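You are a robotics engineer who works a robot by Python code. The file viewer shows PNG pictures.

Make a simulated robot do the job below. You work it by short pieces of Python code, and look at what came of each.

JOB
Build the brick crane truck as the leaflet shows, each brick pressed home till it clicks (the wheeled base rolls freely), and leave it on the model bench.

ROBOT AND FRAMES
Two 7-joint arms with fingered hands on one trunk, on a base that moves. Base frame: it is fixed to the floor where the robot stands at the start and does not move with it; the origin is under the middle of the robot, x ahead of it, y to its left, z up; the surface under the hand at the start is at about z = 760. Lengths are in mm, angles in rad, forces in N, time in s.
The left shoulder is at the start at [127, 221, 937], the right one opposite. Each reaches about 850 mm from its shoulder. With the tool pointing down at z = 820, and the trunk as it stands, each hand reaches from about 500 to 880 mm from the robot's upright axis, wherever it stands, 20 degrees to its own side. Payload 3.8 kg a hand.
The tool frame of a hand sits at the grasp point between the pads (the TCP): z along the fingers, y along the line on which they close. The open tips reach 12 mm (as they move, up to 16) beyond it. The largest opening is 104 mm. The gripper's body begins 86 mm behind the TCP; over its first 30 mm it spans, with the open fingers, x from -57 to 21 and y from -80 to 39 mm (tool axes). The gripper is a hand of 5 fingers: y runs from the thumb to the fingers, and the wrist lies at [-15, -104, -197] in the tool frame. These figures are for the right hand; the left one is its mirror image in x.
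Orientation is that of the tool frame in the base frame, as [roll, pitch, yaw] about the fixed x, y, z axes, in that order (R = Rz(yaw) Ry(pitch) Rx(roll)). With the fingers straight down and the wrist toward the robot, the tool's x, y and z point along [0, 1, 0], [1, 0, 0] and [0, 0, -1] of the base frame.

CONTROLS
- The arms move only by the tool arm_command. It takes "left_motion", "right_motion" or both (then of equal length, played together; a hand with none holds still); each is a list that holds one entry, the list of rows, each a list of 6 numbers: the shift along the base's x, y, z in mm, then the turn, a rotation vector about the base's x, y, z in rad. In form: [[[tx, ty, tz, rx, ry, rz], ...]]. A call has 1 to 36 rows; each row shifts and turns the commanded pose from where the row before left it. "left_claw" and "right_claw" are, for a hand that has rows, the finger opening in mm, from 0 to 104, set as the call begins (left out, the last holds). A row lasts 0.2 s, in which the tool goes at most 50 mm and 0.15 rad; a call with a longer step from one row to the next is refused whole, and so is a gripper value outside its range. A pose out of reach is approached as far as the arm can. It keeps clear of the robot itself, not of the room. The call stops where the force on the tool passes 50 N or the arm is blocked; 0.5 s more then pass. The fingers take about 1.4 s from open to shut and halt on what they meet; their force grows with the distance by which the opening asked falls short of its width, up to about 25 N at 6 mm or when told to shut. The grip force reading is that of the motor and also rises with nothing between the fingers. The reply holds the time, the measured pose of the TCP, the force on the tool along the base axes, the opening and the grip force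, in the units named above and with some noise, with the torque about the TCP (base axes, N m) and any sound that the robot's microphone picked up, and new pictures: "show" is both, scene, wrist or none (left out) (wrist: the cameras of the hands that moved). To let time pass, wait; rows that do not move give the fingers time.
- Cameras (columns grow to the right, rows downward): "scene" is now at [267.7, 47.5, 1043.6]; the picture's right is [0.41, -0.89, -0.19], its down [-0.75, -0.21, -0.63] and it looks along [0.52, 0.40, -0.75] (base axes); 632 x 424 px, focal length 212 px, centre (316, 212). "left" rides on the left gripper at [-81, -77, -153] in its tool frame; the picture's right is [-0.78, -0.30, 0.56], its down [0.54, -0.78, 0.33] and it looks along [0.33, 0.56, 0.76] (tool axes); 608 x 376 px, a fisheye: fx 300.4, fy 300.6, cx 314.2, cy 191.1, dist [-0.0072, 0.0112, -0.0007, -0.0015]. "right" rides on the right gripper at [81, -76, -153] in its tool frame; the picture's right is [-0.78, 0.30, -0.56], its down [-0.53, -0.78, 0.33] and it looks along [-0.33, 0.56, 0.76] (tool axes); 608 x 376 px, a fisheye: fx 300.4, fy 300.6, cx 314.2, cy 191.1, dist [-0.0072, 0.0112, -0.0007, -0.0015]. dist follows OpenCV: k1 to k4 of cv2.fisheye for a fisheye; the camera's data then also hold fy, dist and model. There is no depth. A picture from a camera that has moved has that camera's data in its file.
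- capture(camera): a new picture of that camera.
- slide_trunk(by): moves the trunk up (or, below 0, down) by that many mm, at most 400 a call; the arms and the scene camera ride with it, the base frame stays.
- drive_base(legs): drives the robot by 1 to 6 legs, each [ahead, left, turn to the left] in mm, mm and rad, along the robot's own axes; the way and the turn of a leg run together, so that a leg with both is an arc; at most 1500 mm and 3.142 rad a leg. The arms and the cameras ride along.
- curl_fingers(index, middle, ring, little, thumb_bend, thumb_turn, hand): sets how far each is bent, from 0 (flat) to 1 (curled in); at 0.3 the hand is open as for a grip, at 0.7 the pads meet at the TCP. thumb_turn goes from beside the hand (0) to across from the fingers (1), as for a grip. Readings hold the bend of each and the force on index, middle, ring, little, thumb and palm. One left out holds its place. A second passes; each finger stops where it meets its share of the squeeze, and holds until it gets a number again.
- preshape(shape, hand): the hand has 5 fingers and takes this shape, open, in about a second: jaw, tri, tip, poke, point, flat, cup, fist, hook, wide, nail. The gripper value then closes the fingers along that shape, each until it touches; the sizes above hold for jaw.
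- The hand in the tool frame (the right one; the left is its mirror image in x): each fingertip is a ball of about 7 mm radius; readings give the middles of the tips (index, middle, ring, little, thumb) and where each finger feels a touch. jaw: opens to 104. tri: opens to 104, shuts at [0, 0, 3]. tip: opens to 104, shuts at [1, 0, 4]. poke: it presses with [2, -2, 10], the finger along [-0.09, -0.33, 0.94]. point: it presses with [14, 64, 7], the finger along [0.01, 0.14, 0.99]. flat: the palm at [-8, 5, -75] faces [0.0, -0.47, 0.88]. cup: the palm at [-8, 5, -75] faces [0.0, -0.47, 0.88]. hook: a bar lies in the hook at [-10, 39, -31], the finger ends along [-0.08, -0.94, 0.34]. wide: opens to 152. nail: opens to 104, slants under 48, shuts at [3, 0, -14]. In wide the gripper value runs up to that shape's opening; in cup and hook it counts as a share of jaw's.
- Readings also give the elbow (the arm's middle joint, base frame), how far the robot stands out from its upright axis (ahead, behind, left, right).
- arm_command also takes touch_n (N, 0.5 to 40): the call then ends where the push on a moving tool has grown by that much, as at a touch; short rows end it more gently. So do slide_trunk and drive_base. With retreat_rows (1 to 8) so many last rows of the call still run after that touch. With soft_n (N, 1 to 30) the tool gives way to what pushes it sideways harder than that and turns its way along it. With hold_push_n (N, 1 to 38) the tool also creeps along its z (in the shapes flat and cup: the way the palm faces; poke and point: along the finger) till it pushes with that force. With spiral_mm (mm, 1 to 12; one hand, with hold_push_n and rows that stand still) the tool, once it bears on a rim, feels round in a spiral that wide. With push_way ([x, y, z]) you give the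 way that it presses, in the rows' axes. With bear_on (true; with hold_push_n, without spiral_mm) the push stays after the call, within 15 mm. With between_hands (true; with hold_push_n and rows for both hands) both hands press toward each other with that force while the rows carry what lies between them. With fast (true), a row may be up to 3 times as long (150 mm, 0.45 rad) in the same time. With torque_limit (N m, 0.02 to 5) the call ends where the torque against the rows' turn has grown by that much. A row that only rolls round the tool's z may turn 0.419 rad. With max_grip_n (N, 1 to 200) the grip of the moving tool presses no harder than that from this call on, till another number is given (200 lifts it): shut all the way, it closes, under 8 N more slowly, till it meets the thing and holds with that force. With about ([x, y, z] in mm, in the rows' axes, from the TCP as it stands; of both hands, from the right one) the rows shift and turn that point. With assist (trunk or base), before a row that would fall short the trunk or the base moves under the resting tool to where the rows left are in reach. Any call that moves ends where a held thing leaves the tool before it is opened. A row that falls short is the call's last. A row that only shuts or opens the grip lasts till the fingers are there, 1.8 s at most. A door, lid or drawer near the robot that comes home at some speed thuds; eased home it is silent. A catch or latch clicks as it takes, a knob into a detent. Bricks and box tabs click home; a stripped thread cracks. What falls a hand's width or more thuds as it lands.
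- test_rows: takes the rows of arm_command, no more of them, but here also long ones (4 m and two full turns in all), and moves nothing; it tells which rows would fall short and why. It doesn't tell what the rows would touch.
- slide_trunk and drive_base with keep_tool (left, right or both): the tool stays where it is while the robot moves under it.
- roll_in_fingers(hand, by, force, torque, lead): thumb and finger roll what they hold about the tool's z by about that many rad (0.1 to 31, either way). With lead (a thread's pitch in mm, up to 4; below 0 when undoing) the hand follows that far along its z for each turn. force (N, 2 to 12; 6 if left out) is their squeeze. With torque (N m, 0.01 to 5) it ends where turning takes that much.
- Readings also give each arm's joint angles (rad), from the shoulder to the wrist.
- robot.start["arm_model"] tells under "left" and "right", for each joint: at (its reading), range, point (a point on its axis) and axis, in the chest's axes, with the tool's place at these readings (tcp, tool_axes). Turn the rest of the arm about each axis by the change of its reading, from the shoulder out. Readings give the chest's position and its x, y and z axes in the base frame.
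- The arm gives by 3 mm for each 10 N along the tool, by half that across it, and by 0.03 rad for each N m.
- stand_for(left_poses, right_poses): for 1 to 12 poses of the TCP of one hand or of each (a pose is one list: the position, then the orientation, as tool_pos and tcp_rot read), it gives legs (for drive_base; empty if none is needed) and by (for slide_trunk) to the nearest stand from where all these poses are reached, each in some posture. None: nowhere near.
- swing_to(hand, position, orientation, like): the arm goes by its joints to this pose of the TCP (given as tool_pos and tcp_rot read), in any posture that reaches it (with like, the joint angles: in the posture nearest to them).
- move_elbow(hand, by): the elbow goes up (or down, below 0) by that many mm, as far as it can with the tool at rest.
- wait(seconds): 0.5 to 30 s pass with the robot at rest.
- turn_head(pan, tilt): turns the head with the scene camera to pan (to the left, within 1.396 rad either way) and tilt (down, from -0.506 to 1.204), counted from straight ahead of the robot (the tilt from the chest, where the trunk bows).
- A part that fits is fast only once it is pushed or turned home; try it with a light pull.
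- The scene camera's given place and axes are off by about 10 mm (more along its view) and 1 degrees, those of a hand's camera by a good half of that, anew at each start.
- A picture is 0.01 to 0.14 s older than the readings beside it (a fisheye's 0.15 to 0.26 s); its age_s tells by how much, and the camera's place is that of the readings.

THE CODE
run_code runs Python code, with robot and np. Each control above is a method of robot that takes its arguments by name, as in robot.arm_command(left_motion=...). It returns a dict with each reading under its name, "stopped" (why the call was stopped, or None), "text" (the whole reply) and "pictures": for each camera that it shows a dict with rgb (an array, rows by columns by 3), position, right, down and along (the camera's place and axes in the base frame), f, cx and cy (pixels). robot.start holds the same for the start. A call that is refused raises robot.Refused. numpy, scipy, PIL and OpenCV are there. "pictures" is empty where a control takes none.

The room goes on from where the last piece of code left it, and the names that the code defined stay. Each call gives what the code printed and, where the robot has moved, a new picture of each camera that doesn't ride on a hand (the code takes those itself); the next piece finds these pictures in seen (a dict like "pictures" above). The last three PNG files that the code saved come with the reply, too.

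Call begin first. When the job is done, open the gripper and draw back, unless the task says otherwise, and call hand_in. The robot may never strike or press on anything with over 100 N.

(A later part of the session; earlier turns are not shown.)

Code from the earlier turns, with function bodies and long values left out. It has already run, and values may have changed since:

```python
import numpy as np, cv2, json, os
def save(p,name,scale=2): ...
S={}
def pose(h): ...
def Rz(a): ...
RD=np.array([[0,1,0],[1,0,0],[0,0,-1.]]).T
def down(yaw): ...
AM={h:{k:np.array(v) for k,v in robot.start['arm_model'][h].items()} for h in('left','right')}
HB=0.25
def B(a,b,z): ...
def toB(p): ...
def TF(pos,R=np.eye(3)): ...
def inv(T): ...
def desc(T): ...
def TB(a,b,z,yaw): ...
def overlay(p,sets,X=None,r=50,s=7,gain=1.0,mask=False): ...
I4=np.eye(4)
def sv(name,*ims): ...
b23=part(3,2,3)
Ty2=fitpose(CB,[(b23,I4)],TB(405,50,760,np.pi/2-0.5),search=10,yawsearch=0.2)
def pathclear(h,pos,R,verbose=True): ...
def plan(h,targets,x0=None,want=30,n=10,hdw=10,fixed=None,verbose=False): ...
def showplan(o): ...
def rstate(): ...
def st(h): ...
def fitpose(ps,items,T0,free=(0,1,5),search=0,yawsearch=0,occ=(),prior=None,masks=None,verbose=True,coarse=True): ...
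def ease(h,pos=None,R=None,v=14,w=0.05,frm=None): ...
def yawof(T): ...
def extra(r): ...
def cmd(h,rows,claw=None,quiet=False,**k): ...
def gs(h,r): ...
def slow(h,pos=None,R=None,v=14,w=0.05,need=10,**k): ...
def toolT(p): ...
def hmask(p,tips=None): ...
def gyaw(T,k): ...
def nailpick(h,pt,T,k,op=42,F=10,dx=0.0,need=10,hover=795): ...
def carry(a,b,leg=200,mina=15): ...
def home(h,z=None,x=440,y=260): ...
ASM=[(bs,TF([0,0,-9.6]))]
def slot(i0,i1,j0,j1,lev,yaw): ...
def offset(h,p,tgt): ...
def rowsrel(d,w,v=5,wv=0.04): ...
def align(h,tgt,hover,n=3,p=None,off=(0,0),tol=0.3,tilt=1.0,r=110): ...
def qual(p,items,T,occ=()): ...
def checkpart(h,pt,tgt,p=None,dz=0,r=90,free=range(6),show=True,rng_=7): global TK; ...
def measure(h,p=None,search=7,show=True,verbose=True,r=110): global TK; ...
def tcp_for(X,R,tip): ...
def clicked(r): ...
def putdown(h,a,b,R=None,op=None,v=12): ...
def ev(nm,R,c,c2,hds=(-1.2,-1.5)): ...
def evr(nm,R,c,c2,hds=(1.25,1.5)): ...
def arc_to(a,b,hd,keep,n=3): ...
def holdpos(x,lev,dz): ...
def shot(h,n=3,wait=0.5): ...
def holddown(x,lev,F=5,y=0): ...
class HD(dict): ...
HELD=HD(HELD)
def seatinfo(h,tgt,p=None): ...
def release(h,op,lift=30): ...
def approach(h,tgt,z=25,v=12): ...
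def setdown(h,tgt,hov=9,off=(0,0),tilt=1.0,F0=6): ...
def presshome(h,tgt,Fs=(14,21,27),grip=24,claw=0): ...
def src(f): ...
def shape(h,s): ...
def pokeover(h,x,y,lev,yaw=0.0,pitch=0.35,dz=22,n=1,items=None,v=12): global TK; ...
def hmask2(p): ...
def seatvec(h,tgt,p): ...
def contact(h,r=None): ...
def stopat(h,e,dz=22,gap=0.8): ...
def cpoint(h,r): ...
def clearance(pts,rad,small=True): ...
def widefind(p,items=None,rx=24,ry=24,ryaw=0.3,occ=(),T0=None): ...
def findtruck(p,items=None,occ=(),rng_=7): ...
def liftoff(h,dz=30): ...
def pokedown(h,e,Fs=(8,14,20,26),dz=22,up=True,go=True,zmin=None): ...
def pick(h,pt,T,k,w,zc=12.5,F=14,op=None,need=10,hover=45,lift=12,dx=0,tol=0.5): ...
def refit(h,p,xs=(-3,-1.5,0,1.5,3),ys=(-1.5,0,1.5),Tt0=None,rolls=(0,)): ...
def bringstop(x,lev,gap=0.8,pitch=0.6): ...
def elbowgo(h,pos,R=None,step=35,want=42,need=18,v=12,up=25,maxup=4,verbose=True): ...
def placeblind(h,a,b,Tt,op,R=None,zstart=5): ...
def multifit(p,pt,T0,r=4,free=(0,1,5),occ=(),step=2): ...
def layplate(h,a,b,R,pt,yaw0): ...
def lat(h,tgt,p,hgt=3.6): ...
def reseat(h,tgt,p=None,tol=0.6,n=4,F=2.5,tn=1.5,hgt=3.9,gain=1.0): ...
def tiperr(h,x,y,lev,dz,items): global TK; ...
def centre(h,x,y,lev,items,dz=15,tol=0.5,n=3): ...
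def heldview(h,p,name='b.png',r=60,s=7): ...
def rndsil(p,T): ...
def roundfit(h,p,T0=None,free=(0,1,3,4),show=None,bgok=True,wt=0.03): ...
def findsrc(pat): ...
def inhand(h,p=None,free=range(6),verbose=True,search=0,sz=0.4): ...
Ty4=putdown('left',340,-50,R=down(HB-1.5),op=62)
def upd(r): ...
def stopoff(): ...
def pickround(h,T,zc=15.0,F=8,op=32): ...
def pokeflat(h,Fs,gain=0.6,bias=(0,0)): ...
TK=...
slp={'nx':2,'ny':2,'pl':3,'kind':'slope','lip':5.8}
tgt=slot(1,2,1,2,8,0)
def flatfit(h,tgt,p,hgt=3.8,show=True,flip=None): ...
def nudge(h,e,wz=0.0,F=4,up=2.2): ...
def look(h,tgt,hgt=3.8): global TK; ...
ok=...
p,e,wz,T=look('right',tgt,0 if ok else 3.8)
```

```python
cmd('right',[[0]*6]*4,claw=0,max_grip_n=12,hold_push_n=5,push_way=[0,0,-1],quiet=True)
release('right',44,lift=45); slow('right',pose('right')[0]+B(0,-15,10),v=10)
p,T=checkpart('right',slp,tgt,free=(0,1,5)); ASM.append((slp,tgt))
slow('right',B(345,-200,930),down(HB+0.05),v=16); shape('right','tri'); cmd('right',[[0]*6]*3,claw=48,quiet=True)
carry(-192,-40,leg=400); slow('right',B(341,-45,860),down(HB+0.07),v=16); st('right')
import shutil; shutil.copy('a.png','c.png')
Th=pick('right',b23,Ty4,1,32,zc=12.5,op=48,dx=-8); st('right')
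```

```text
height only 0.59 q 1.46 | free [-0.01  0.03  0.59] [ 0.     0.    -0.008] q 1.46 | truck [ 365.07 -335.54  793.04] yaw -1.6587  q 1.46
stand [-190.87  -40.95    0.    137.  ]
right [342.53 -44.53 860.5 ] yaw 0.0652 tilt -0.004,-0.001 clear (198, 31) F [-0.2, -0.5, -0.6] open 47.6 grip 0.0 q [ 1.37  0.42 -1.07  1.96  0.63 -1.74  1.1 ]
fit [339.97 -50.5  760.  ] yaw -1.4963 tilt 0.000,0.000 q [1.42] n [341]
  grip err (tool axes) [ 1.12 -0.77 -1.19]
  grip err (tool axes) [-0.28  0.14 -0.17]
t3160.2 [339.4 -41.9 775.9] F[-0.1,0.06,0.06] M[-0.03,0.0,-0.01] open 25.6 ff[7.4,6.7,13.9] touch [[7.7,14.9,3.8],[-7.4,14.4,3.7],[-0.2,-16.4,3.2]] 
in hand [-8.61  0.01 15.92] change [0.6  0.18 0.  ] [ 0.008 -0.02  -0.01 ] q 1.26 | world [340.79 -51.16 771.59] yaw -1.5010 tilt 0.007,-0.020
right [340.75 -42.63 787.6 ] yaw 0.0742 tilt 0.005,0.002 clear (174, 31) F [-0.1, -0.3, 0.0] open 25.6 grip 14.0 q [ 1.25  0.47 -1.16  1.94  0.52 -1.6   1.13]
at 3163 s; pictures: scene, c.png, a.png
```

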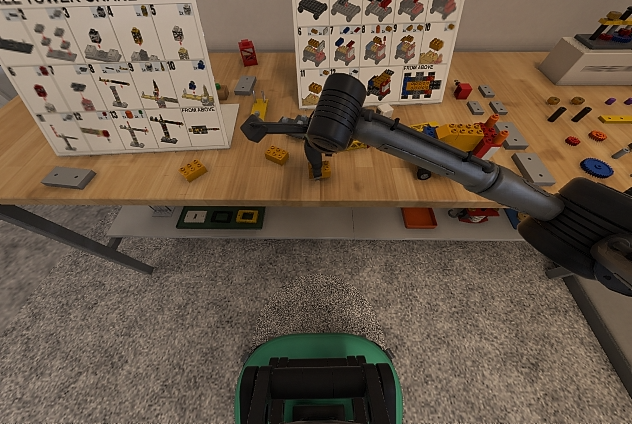

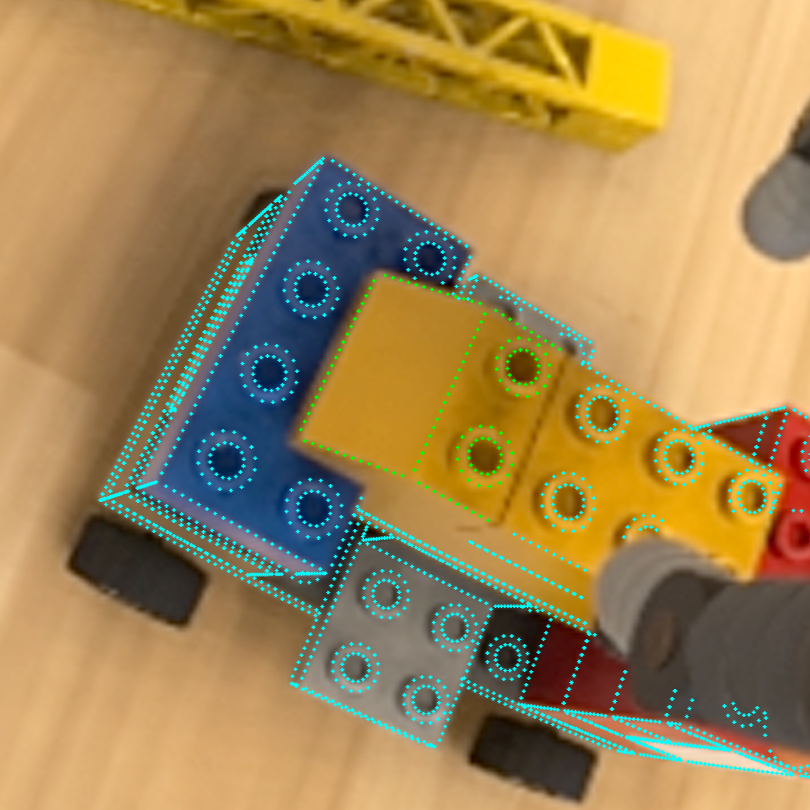

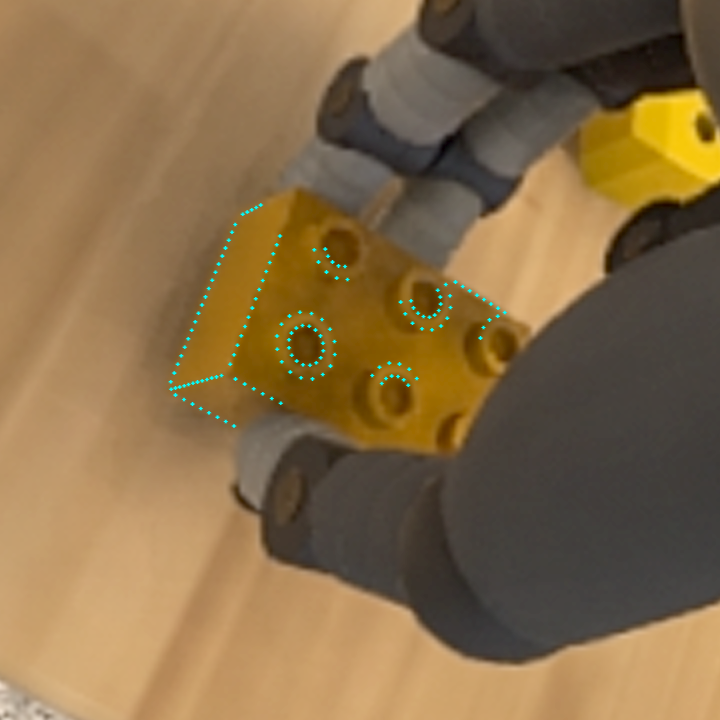

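```python
def levelheld(h):
    pt,Tt=HELD[h]; Rw=RD@Tt[:3,:3]; yw=np.arctan2(Rw[1,0],Rw[0,0]); HELD[h]=(pt,TF(Tt[:3,3],RD.T@Rz(yw)))
levelheld('right'); FREEH=(0,1,5)
slow('right',B(345,-100,915),down(HB-0.05),v=10); p,T=inhand('right')
carry(-192,-225,leg=300); st('right')
tgt=slot(4,6,1,2,11,0)
p=measure('right',search=7)
approach('right',TF([-4,0,0])@tgt,z=22)
p=measure('right',search=0)
p,d,w=align('right',tgt,10,n=2,p=p,off=(-2,0),tol=0.5,tilt=0.7)
heldview('right',p)
```

```text
in hand [-8.57 -0.26 15.92] change [-0.04 -0.28  0.  ] [0.    0.    0.014] q 1.31 | world [ 341.19 -105.8   900.89] yaw -1.6063 tilt 0.003,-0.005
stand [-195.53 -226.57    0.    137.  ]
right [ 342.79 -283.21  917.2 ] yaw -0.0498 tilt -0.007,-0.002 clear (257, 5) F [-0.5, 0.0, -0.6] open 24.5 grip 13.7 q [ 1.44  0.52 -0.96  2.01  0.74 -1.88  1.12]
in hand [-8.06 -0.73 15.92] change [-0.51 -0.46  0.  ] [-0.     0.    -0.015] q 1.32 | world [ 341.18 -290.65  900.96] yaw -1.6256 tilt 0.001,-0.007
truck [ 364.58 -334.37  792.43] yaw -1.6657 tilt 0.000,0.000 q 1.27
in hand [-8.56 -0.75 15.92] change [ 0.5  -0.02 -0.  ] [-0.    0.    0.01] q 1.33 | world [ 358.56 -354.26  901.58] yaw -1.6567 tilt -0.000,-0.008
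truck [ 363.1  -335.66  791.9 ] yaw -1.6622 tilt 0.000,0.000 q 1.37
  err [  2.53  -3.3  -29.29] [ 0.008 -0.001 -0.006] truck [ 363.1  -335.66  791.9 ] yaw -1.6622 ti inhand [-8.56 -0.75 15.92]
  err [-0.86  0.3   0.67] [ 0.006 -0.001  0.005] truck [ 364.41 -335.56  791.77] yaw -1.6613 ti inhand [-7.99 -0.93 15.92]
  err [-0.39 -0.08  0.46] [-0.002 -0.002 -0.002] truck [ 365.67 -336.17  792.4 ] yaw -1.6603 ti inhand [-7.99 -0.93 15.92]
at 3176 s; pictures: scene, a.png, b.png
```

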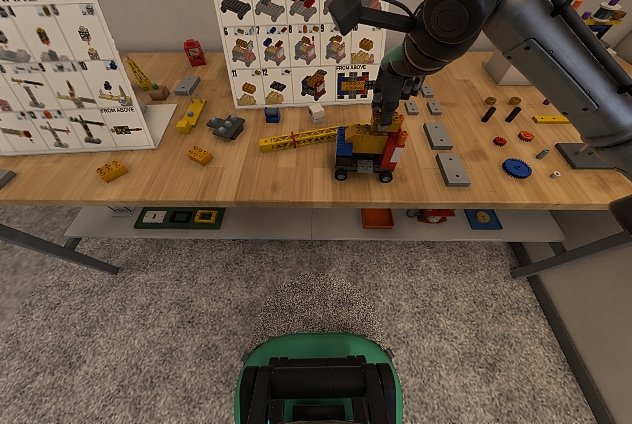

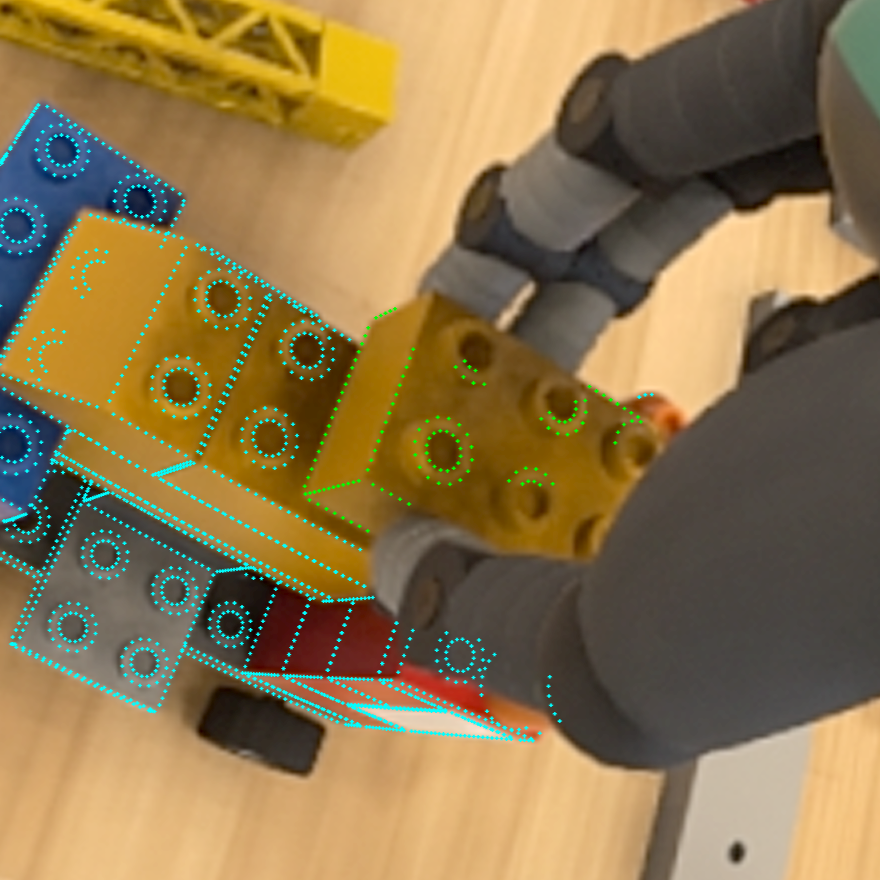

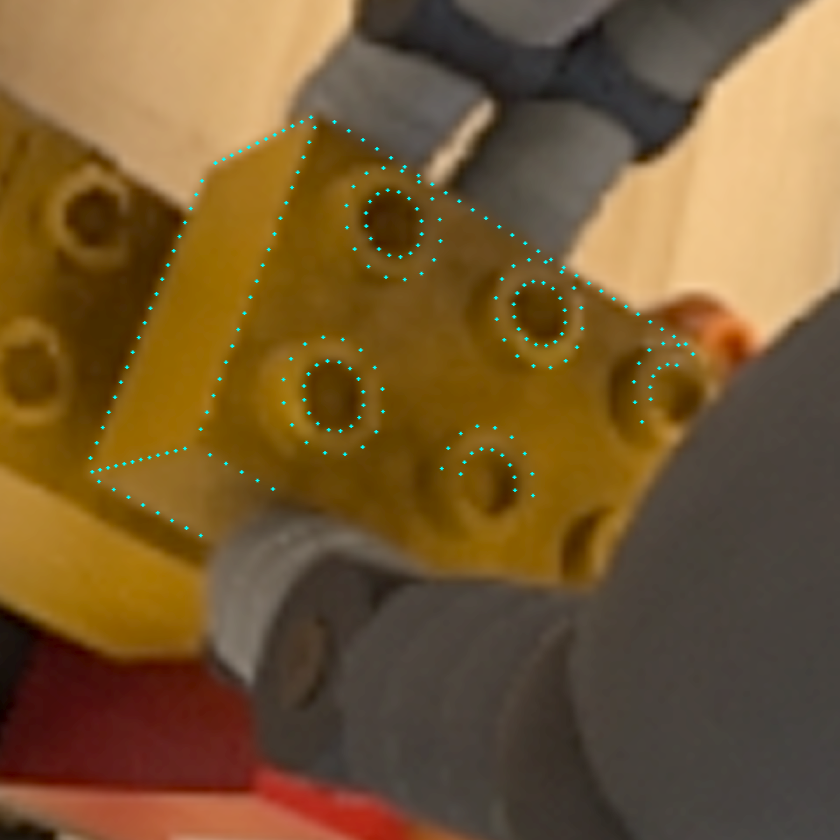

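```python
def touchdown(h,tgt,p,F=4.5,off=(0,0),n=2):
    p,d,w=align(h,tgt,6.5,n=n,p=p,off=off,tol=0.35,tilt=0.4)
    r=cmd(h,[[d[0]*0.6,d[1]*0.6,-0.4,0,0,w[2]*0.6]]+[[0,0,-0.5,0,0,0]]*12,touch_n=1.8)
    r=cmd(h,[[0]*6]*5,hold_push_n=F,push_way=[0,0,-1])
    return look(h,tgt)
p,e,wz,T=touchdown('right',tgt,p)
```

```text
err [-0.57 -2.07 -3.04] [-0.002 -0.002 -0.002] truck [ 365.67 -336.17  792.4 ] yaw -1.6603 ti inhand [-7.99 -0.93 15.92]
  err [ 0.05 -0.15 -0.74] [-0.002 -0.002  0.002] truck [ 365.69 -335.11  792.82] yaw -1.6597 ti inhand [-7.98 -0.99 15.92]
t3180.2 [ 363.3 -351.4  882.4] F[0.1,-1.0,1.4] M[0.01,-0.03,-0.02] open 25.2 ff[7.3,6.6,14.1] touch [[9.4,13.4,4.4],[-7.5,14.0,4.5],[0.1,-17.2,3.0]] TOUCHSTOP
t3181.3 [ 363.5 -352.   881.1] F[0.15,-0.01,3.1] M[0.01,0.03,0.0] open 26.3 ff[7.9,6.6,14.0] touch [[8.5,14.6,4.5],[-8.7,13.6,2.9],[0.2,-17.5,3.4]] 
  flatfit: lateral needed (bench) [ 1.03 -0.35] yaw -0.005 q 1.21 in tool [-8.05 -1.87 14.87]
at 3182 s; pictures: scene, a.png, b.png
```

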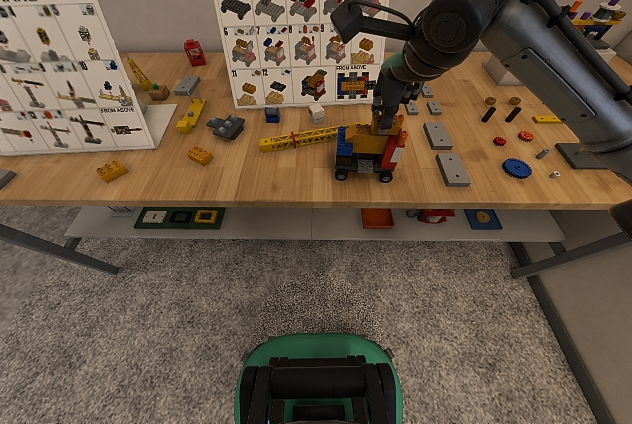

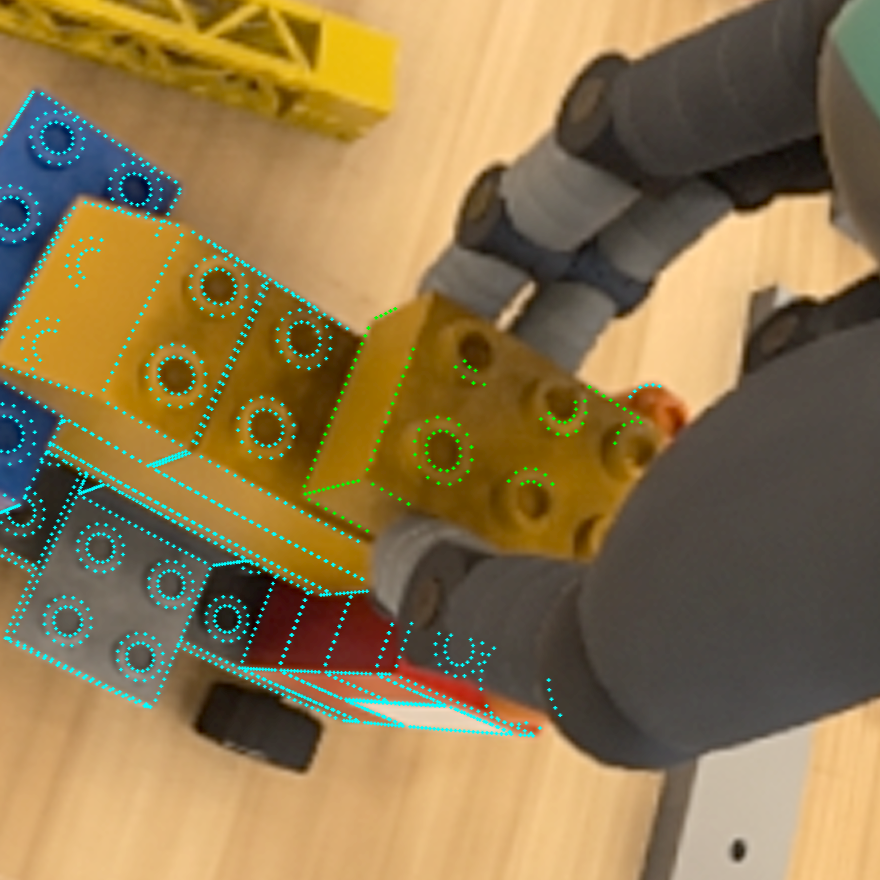

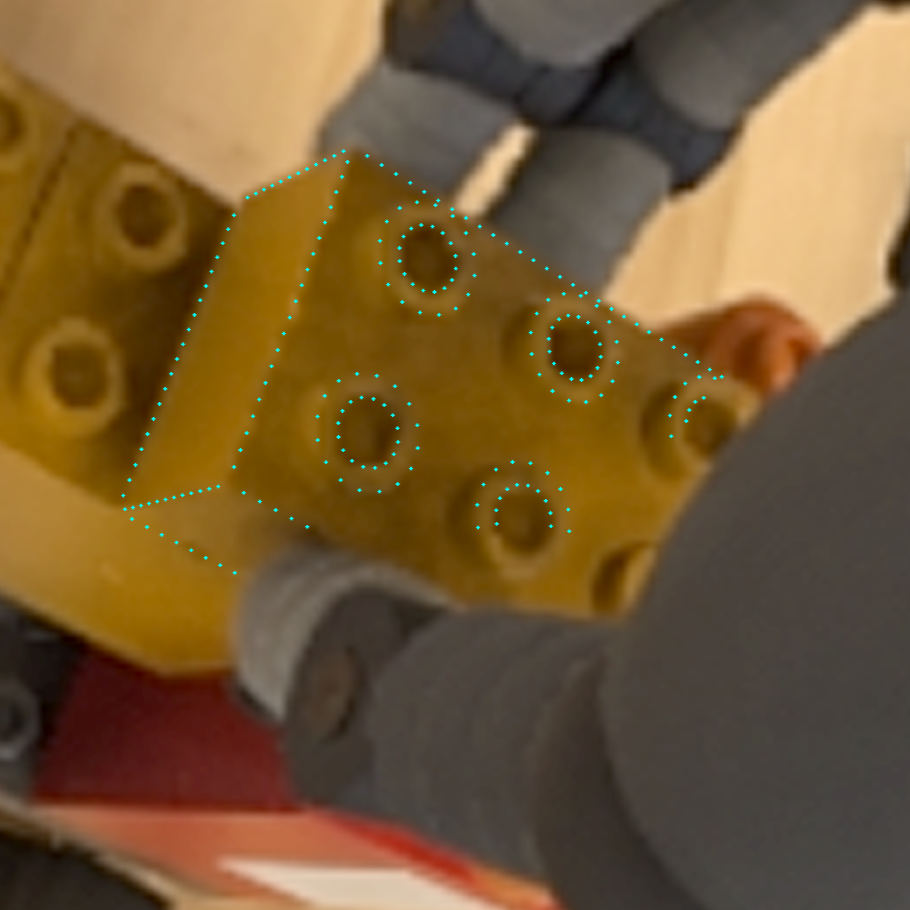

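```python
def settle(h,tgt,e,wz,tol=0.55,n=4,F=4):
    for it in range(n):
        if np.linalg.norm(e)<tol and abs(wz)<0.02: break
        nudge(h,e*1.1,wz*0.6,F=F); p,e,wz,T=look(h,tgt)
    return e,wz
e,wz=settle('right',tgt,e,wz)
```

```text
t3185.9 [ 365.  -351.8  880.4] F[-0.28,-0.02,3.47] M[-0.02,0.01,0.01] open 25.7 ff[7.1,6.4,13.4] touch [[9.9,13.8,4.1],[-8.8,13.9,3.8],[-1.0,-17.9,2.9]] 
  flatfit: lateral needed (bench) [0.42 0.02] yaw 0.006 q 1.19 in tool [-7.62 -2.3  13.78]
at 3186 s; pictures: scene, b.png
```

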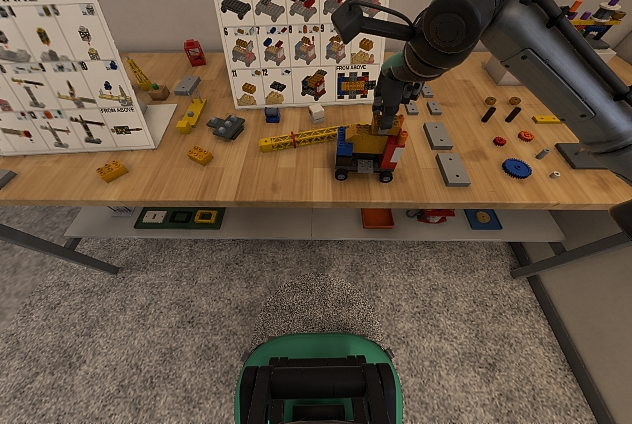

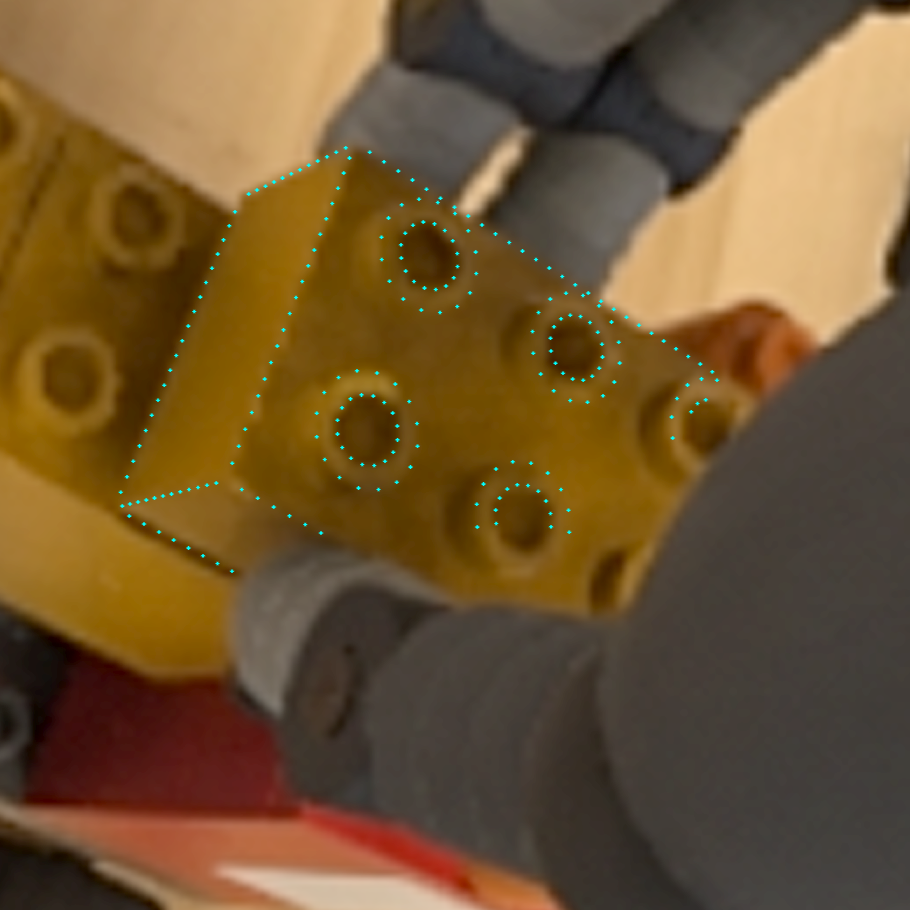

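```python
def press(h,Fs=(7,10,13,15,17),grip=24):
    for F in Fs:
        r=cmd(h,[[0]*6]*6,claw=0,max_grip_n=grip,hold_push_n=F,push_way=[0,0,-1])
        if clicked(r): return True
    return False
ok=press('right'); print(ok); p,e,wz,T=look('right',tgt,0 if ok else 3.8)
```

```text
t3188.2 [ 364.7 -351.3  880. ] F[-0.76,-0.3,6.85] M[-0.02,0.04,-0.02] open 23.3 ff[12.9,11.5,24.9] touch [[8.7,13.7,4.0],[-9.2,13.5,4.1],[0.4,-16.8,2.8]] 
t3189.6 [ 365.  -351.8  879.5] F[-0.45,0.01,8.97] M[0.01,0.06,0.02] open 23.3 ff[13.2,11.6,25.4] touch [[9.3,13.7,3.3],[-9.1,14.5,3.9],[-0.5,-16.2,3.2]] 
  >>> heard: click 3191.0
['heard: click']
t3191.0 [ 364.  -351.8  878.2] F[-0.75,-0.3,10.1] M[-0.06,0.01,-0.01] open 23.3 ff[13.4,11.9,25.8] touch [[8.7,13.5,2.4],[-9.0,14.0,4.3],[-0.1,-16.7,3.5]] 
True
  flatfit: lateral needed (bench) [-0.37  0.68] yaw -0.012 q 1.21 in tool [-8.53 -0.96 14.33]
at 3192 s; pictures: scene, b.png
```

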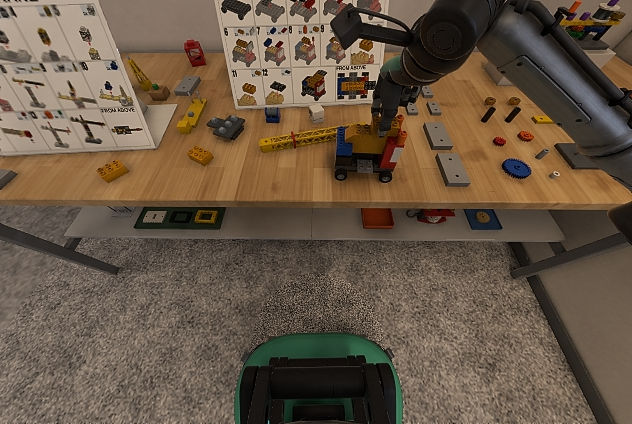

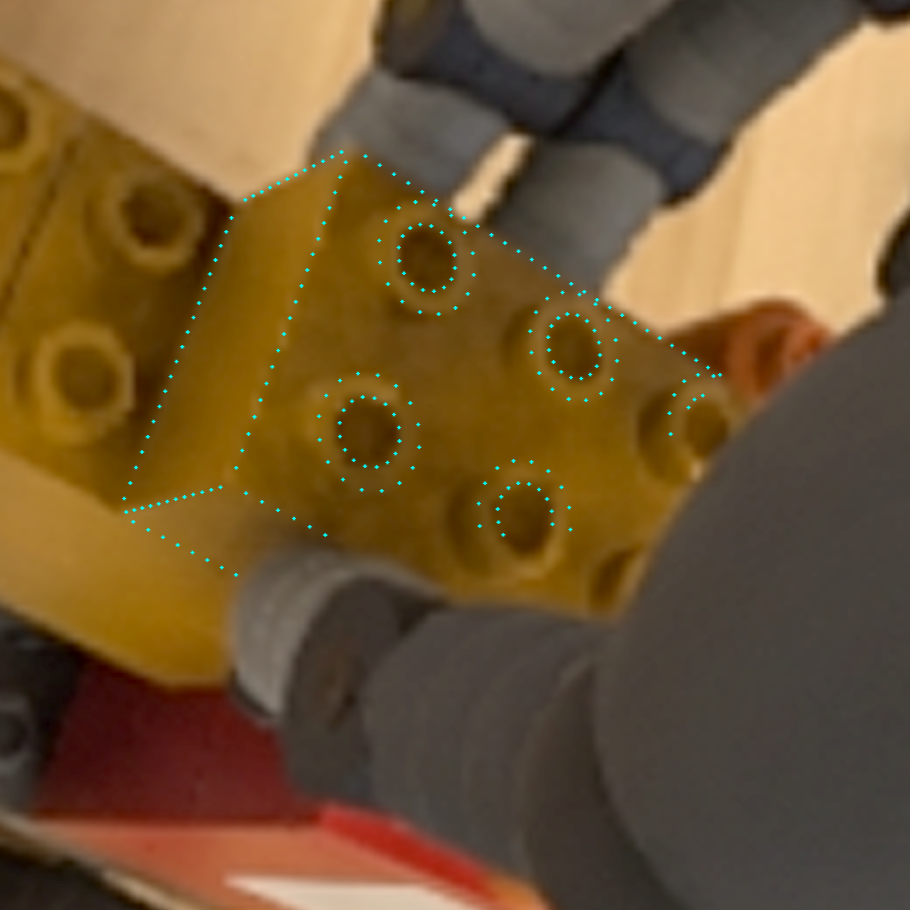

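```python
def finish(h,tgt,op=44):
    pt=HELD[h][0]
    cmd(h,[[0]*6]*4,claw=0,max_grip_n=12,hold_push_n=4,push_way=[0,0,-1],quiet=True)
    release(h,op,lift=40); slow(h,pose(h)[0]+B(0,-25,8),v=10)
    p,T=checkpart(h,pt,tgt,free=(0,1,5)); ASM.append((pt,tgt))
finish('right',tgt)
R_=down(gyaw(Ty2,-1)); o=plan('right',[(np.r_[Ty2[:2,3],776],R_),(np.r_[Ty2[:2,3],900],R_)],n=3,hdw=5,want=50,fixed={2:0.0,3:138},x0=np.r_[-190,100,0,138,np.tile(S['right_joint angles'],2)]); showplan(o[0]); print(AM['right']['range'].round(2).tolist())
```

```text
height only 0.31 q 1.51 | free [ 0.18 -0.14  0.31] [ 0.     0.    -0.003] q 1.55 | truck [ 364.49 -334.49  792.24] yaw -1.6586  q 1.42
  cost 1 err 0.0 clear [(81, 31), (141, 31)] base 326 stand [-266.43  366.35   -0.    138.  ] q [ 1.26  0.83 -0.97  1.51  0.61 -1.38  1.09]
[[-1.15, 2.97], [-0.4, 2.57], [-2.57, 2.57], [0.03, 2.51], [-2.86, 2.86], [-2.01, 2.01], [-3.0, 3.0]]
at 3201 s; pictures: scene, a.png
```

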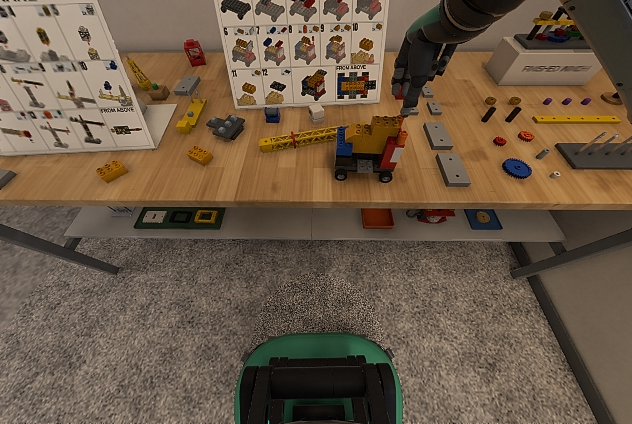

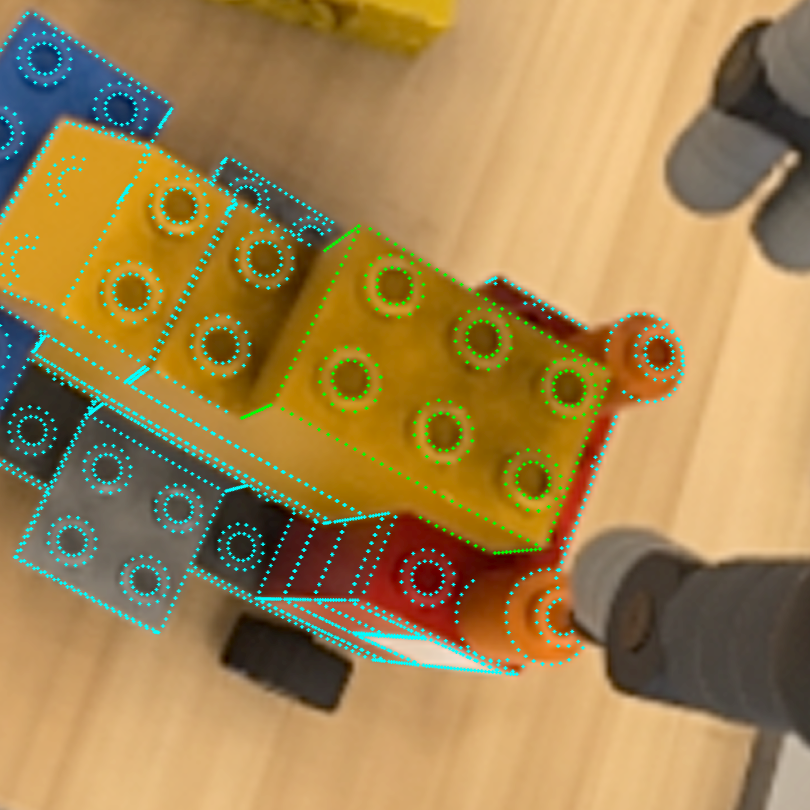

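```python
FREEH=None
slow('right',B(335,-440,950),down(HB-0.1),v=14); cmd('right',[[0]*6]*2,claw=48,quiet=True)
carry(-215,255,leg=700); slow('right',B(395,50,870),down(gyaw(Ty2,-1)),v=16); st('right')
p=shot('right'); Ty2=fitpose([p],[(b23,I4)],Ty2,search=4); save(p,'b.png')
Th=pick('right',b23,Ty2,-1,32,zc=12.5,op=48,dx=-8); st('right')
levelheld('right'); FREEH=(0,1,5)
slow('right',B(390,50,850),v=8); slow('right',B(345,90,935),down(HB-0.09),v=10); p,T=inhand('right')
```

```text
stand [-217.45  253.89    0.    137.  ]
right [395.11  51.45 871.2 ] yaw -0.5268 tilt -0.002,0.005 clear (137, 31) F [-0.4, -0.8, 0.3] open 46.5 grip 0.1 q [ 1.33  0.67 -0.88  1.78  0.58 -1.82  1.21]
fit [399.48  50.19 760.  ] yaw 1.0409 tilt 0.000,0.000 q [1.6] n [378]
fit [399.88  50.03 760.  ] yaw 1.0374 tilt 0.000,0.000 q [1.5] n [349]
  grip err (tool axes) [-0.17 -0.37 -1.  ]
  grip err (tool axes) [-0.38 -0.61  1.91]
  grip err (tool axes) [-0.45  0.5  -0.39]
t3222.4 [403.2  56.6 776.4] F[0.07,0.08,0.16] M[-0.02,-0.02,0.04] open 27.6 ff[6.5,7.0,13.4] touch [[9.2,15.3,3.3],[-8.3,16.5,3.7],[1.0,-15.3,2.9]] 
in hand [-9.12  1.43 15.92] change [-0.32 -0.17  0.02] [-0.007  0.013  0.002] q 1.27 | world [401.31  48.35 770.33] yaw 1.0246 tilt -0.007,0.014
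right [404.72  56.73 786.1 ] yaw -0.5288 tilt 0.001,-0.001 clear (78, 31) F [0.5, 0.3, 0.6] open 27.6 grip 14.0 q [ 1.21  0.66 -0.95  1.73  0.48 -1.66  1.27]
in hand [-8.96  0.6  15.92] change [0.14 0.83 0.  ] [ 0.    -0.    -0.004] q 1.48 | world [346.97  82.5  919.97] yaw 1.4555 tilt -0.004,-0.002
at 3232 s; pictures: scene, b.png, a.png
```

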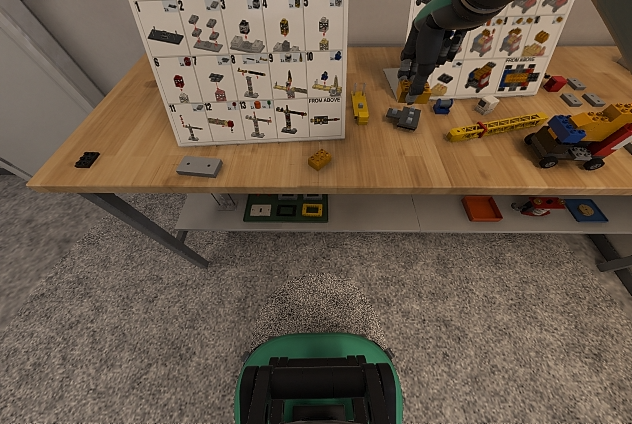

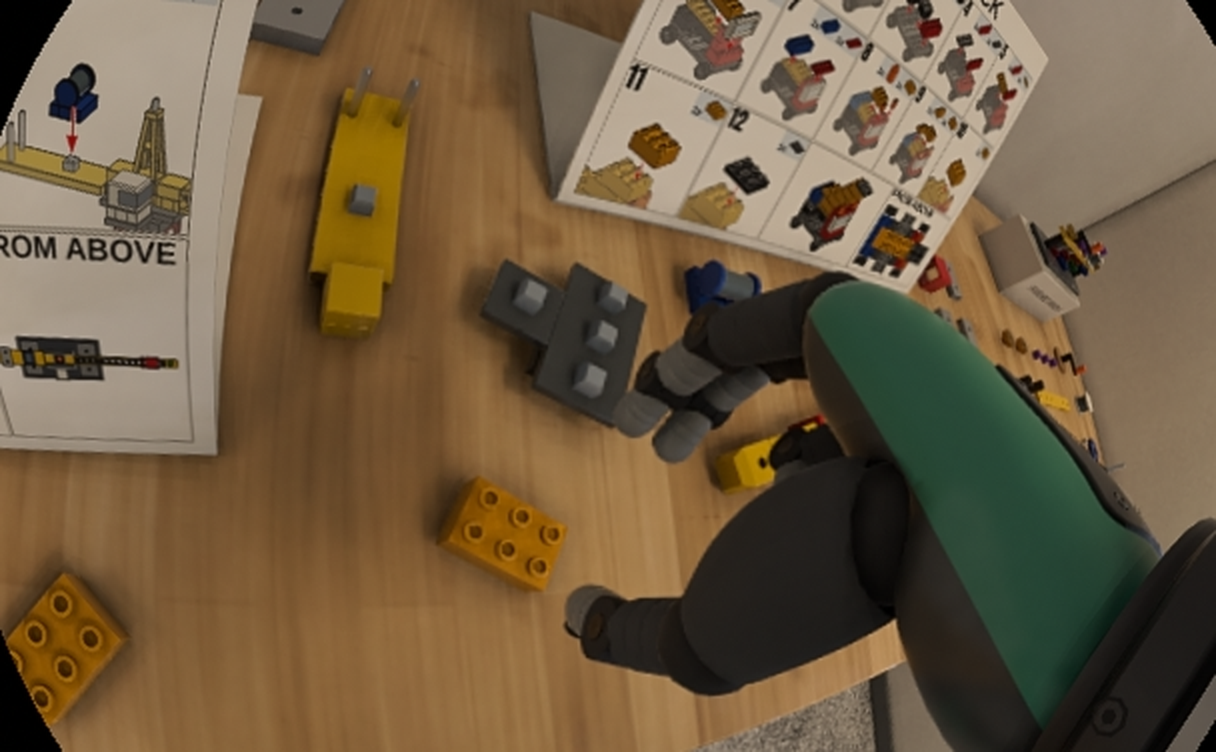

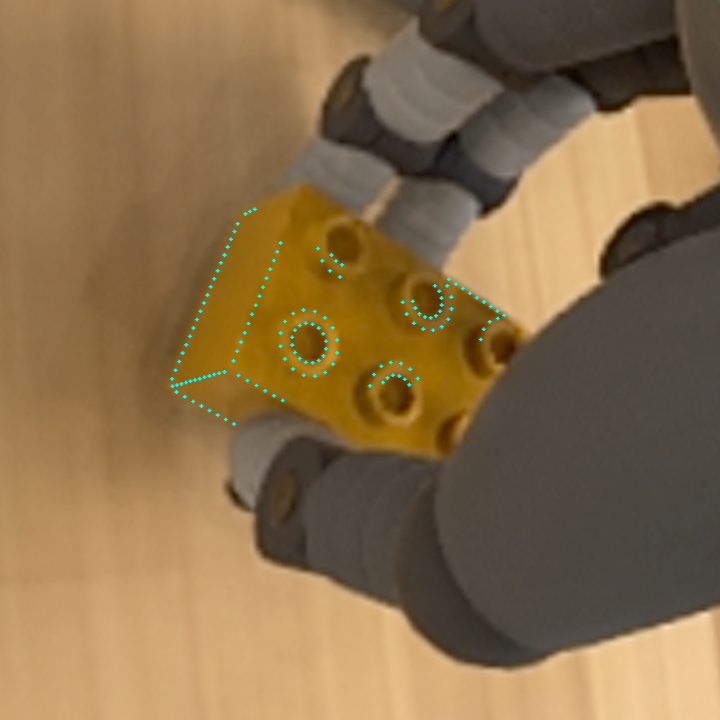

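```python
carry(-192,-200,leg=300); st('right')
tgt=slot(5,7,1,2,14,0)
p=measure('right',search=7)
approach('right',TF([-2,0,0])@tgt,z=22)
p=measure('right',search=0)
p,d,w=align('right',tgt,10,n=2,p=p,tol=0.5,tilt=0.7)
p,e,wz,T=touchdown('right',tgt,p,F=4)
```

```text
stand [-193.92 -194.78   -0.    137.  ]
right [ 369.51 -357.64  936.9 ] yaw -0.0958 tilt 0.001,-0.004 clear (257, 33) F [-0.4, -0.4, -0.1] open 26.5 grip 13.9 q [ 1.39  0.75 -0.79  2.    0.83 -1.79  0.94]
in hand [-9.13  0.69 15.92] change [-0.17 -0.09  0.  ] [ 0.    -0.     0.009] q 1.47 | world [ 369.25 -369.21  919.77] yaw 1.4611 tilt -0.003,-0.001
truck [ 363.75 -332.55  792.62] yaw -1.6580 tilt 0.000,0.000 q 1.43
in hand [-9.1   0.66 15.92] change [0.03 0.03 0.  ] [ 0.    -0.    -0.002] q 1.42 | world [ 361.54 -370.47  919.5 ] yaw 1.4798 tilt -0.002,0.000
truck [ 364.67 -335.31  792.43] yaw -1.6604 tilt 0.000,0.000 q 1.4
  err [ -0.46  -4.68 -27.47] [0.    0.002 0.001] truck [ 364.67 -335.31  792.43] yaw -1.6604 ti inhand [-9.1   0.66 15.92]
  err [-0.07  0.64 -0.77] [0.    0.003 0.002] truck [ 364.42 -334.75  792.21] yaw -1.6609 ti inhand [-9.11  0.66 15.92]
  err [0.24 0.67 0.46] [-0.     0.001  0.002] truck [ 364.11 -335.09  792.22] yaw -1.6603 ti inhand [-9.11  0.65 15.92]
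  err [ 0.24  0.67 -3.04] [-0.     0.001  0.002] truck [ 364.11 -335.09  792.22] yaw -1.6603 ti inhand [-9.11  0.65 15.92]
  err [-0.41 -0.48  0.41] [ 0.     0.002 -0.007] truck [ 364.34 -334.58  792.06] yaw -1.6598 ti inhand [-9.1   0.65 15.92]
  err [-0.05  0.49 -0.55] [ 0.     0.001 -0.004] truck [ 364.01 -334.52  792.11] yaw -1.6604 ti inhand [-8.87  0.66 15.92]
t3246.5 [ 360.8 -364.9  899.4] F[-0.8,-0.3,0.3] M[-0.01,-0.02,0.03] open 26.0 ff[6.6,7.0,14.0] touch [[8.1,16.2,5.4],[-8.8,15.2,3.7],[0.3,-15.7,2.8]] TOUCHSTOP
t3247.6 [ 360.9 -364.7  899. ] F[0.3,0.26,2.66] M[0.03,0.0,-0.02] open 26.1 ff[6.6,7.5,14.0] touch [[6.5,14.9,4.3],[-8.6,16.0,4.0],[-1.4,-16.5,3.4]] 
  flatfit: lateral needed (bench) [ 0.77 -0.31] yaw -0.022 q 1.38 in tool [-8.74 -0.51 13.57]
at 3248 s; pictures: scene, a.png, b.png
```

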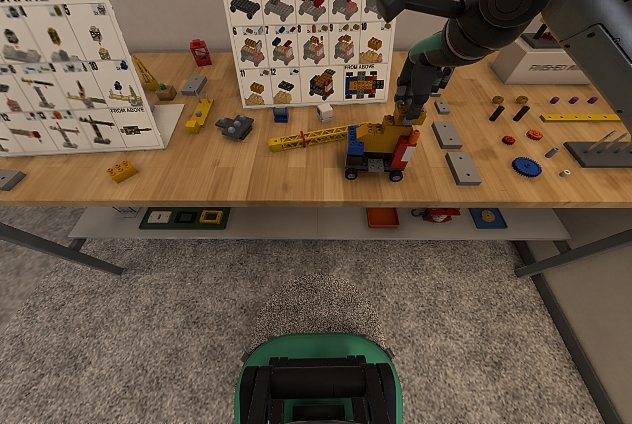

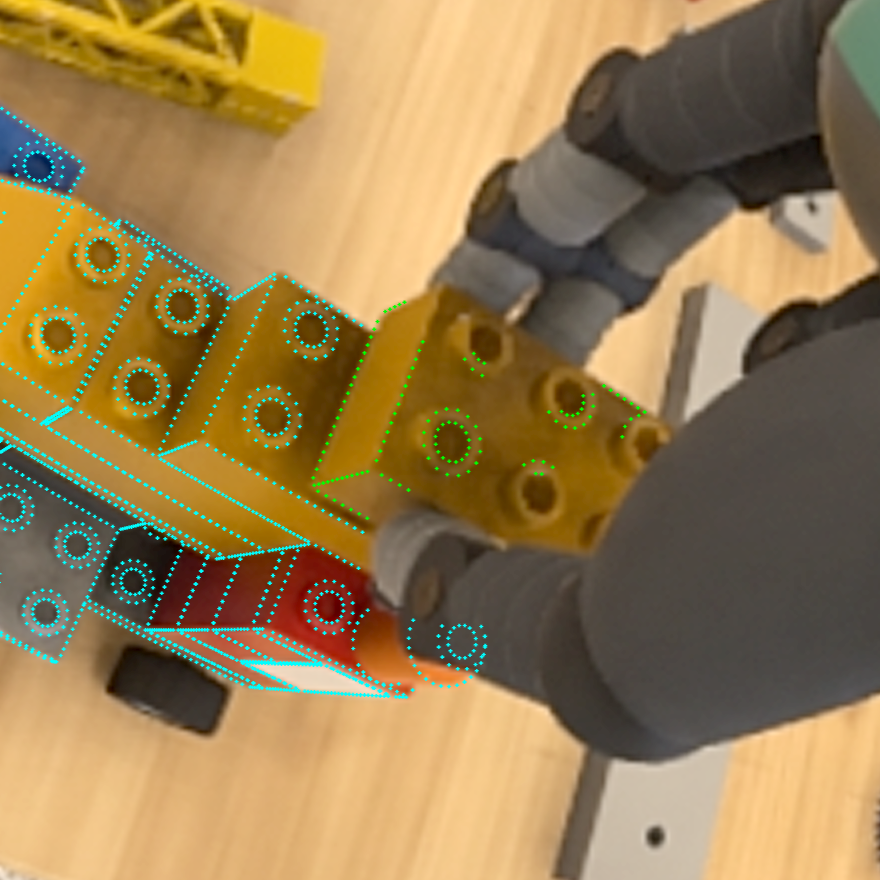

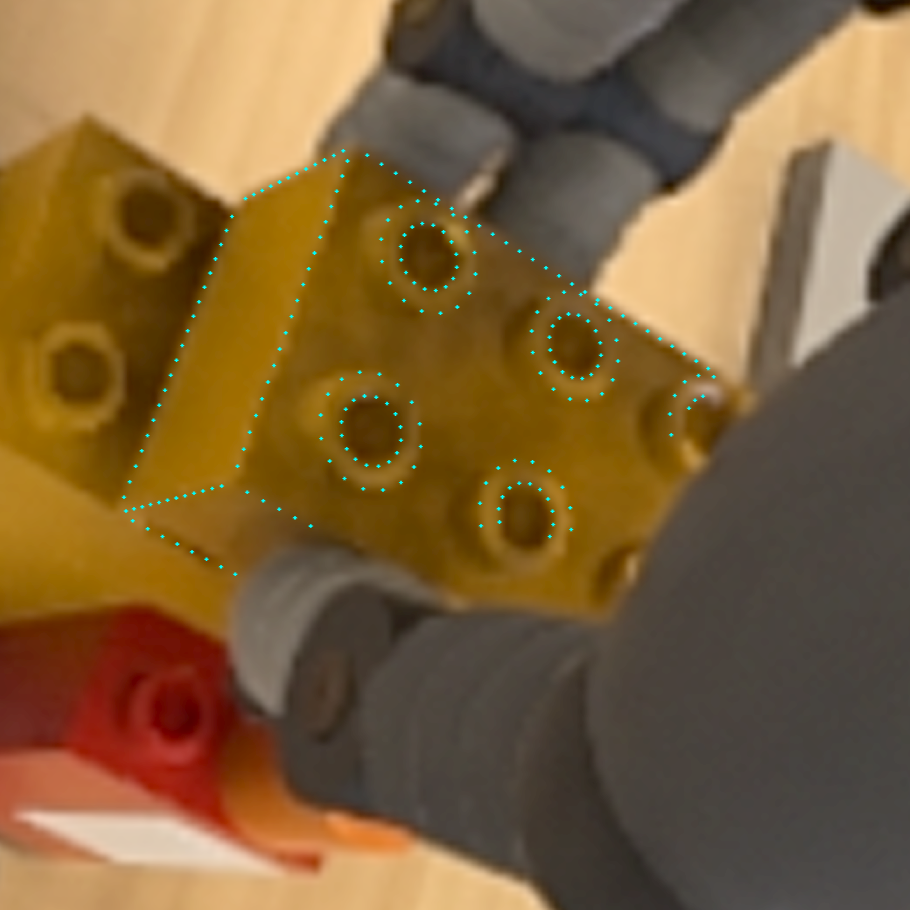

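```python
ok=press('right',Fs=(7,10,12,14)); print(ok); p,e,wz,T=look('right',tgt,0 if ok else 3.8)
```

```text
t3250.3 [ 361.8 -363.8  896.4] F[0.73,0.22,5.97] M[0.0,-0.05,-0.02] open 24.3 ff[13.0,12.5,23.5] touch [[8.8,16.0,3.9],[-8.4,16.7,3.0],[-0.1,-16.2,2.9]] 
t3251.8 [ 360.9 -366.1  896.6] F[1.92,0.32,8.53] M[0.05,-0.01,0.06] open 24.9 ff[12.9,12.5,24.3] touch [[7.3,15.9,3.8],[-10.1,16.1,2.7],[0.0,-16.0,2.8]] 
  >>> heard: click 3253.2
['heard: click']
t3253.2 [ 362.3 -365.5  894.9] F[1.63,0.44,9.42] M[0.04,0.0,0.04] open 25.6 ff[13.6,12.2,24.6] touch [[6.2,16.0,3.4],[-9.4,16.0,2.9],[0.0,-16.4,2.9]] 
True
  flatfit: lateral needed (bench) [0.25 0.43] yaw 0.013 q 1.31 in tool [-8.53 -0.2  12.52]
at 3254 s; pictures: scene, b.png
```

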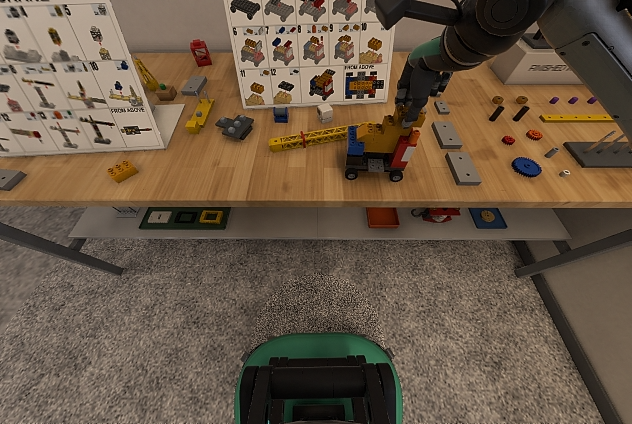

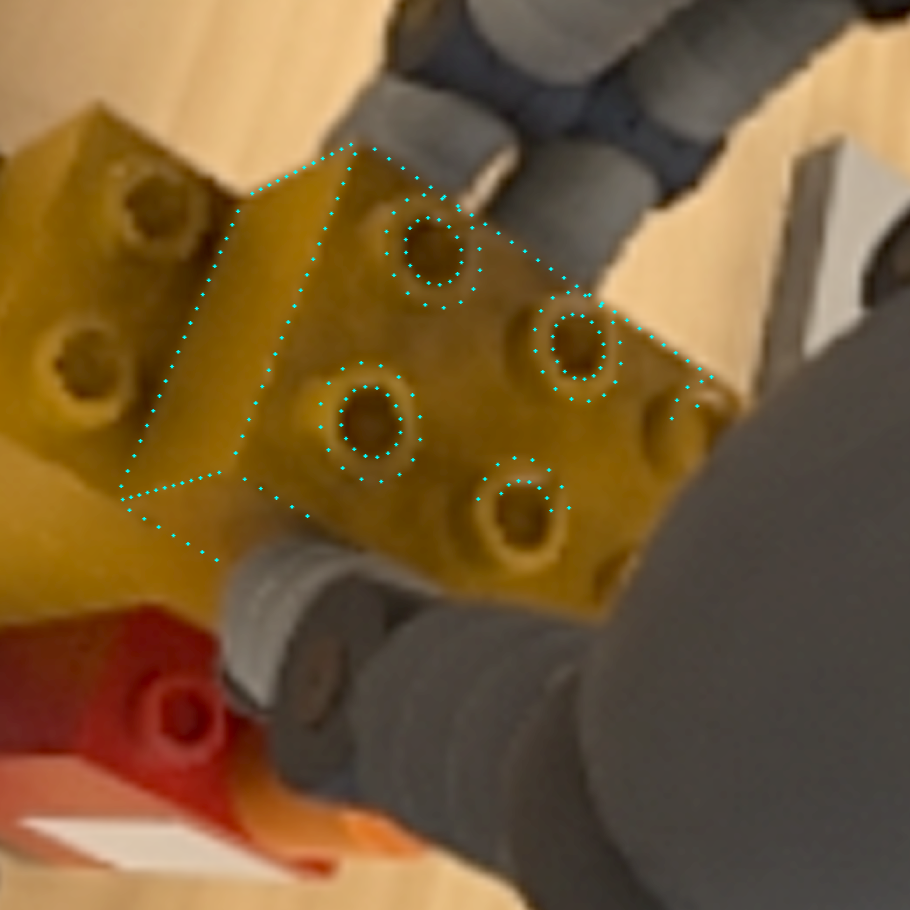

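```python
finish('right',tgt); shutil.copy('a.png','c.png'); FREEH=None
slow('right',B(335,-420,975),down(HB+0.3),v=14); cmd('right',[[0]*6]*2,claw=48,quiet=True)
carry(-200,400,leg=700); slow('right',B(350,235,870),down(HB+0.8),v=16); st('right')
p=shot('right'); Ty3=fitpose([p],[(b23,I4)],TB(356,240,760,-0.75),search=8,yawsearch=0.2); sv('b.png',overlay(p,[([(b23,I4)],Ty3)],r=110,s=4,gain=1.3))
print(pathclear('right',np.r_[Ty3[:2,3],776],down(gyaw(Ty3,1))))
```

```text
height only 0.19 q 1.41 | free [ 0.41 -0.27  0.19] [ 0.     0.    -0.001] q 1.56 | truck [ 364.29 -332.35  792.26] yaw -1.6623  q 1.34
stand [-204.86  397.75    0.    137.  ]
right [349.99 232.85 869.8 ] yaw 0.7952 tilt 0.001,0.001 clear (86, 33) F [0.1, 0.0, -0.1] open 45.7 grip 0.1 q [ 1.11  0.87 -0.61  1.91  1.26 -1.39 -0.05]
fit [355.67 238.88 760.  ] yaw -0.7826 tilt 0.000,0.000 q [1.5] n [378]
(35, 33, np.float64(0.0))
at 3275 s; pictures: scene, a.png, c.png, b.png
```

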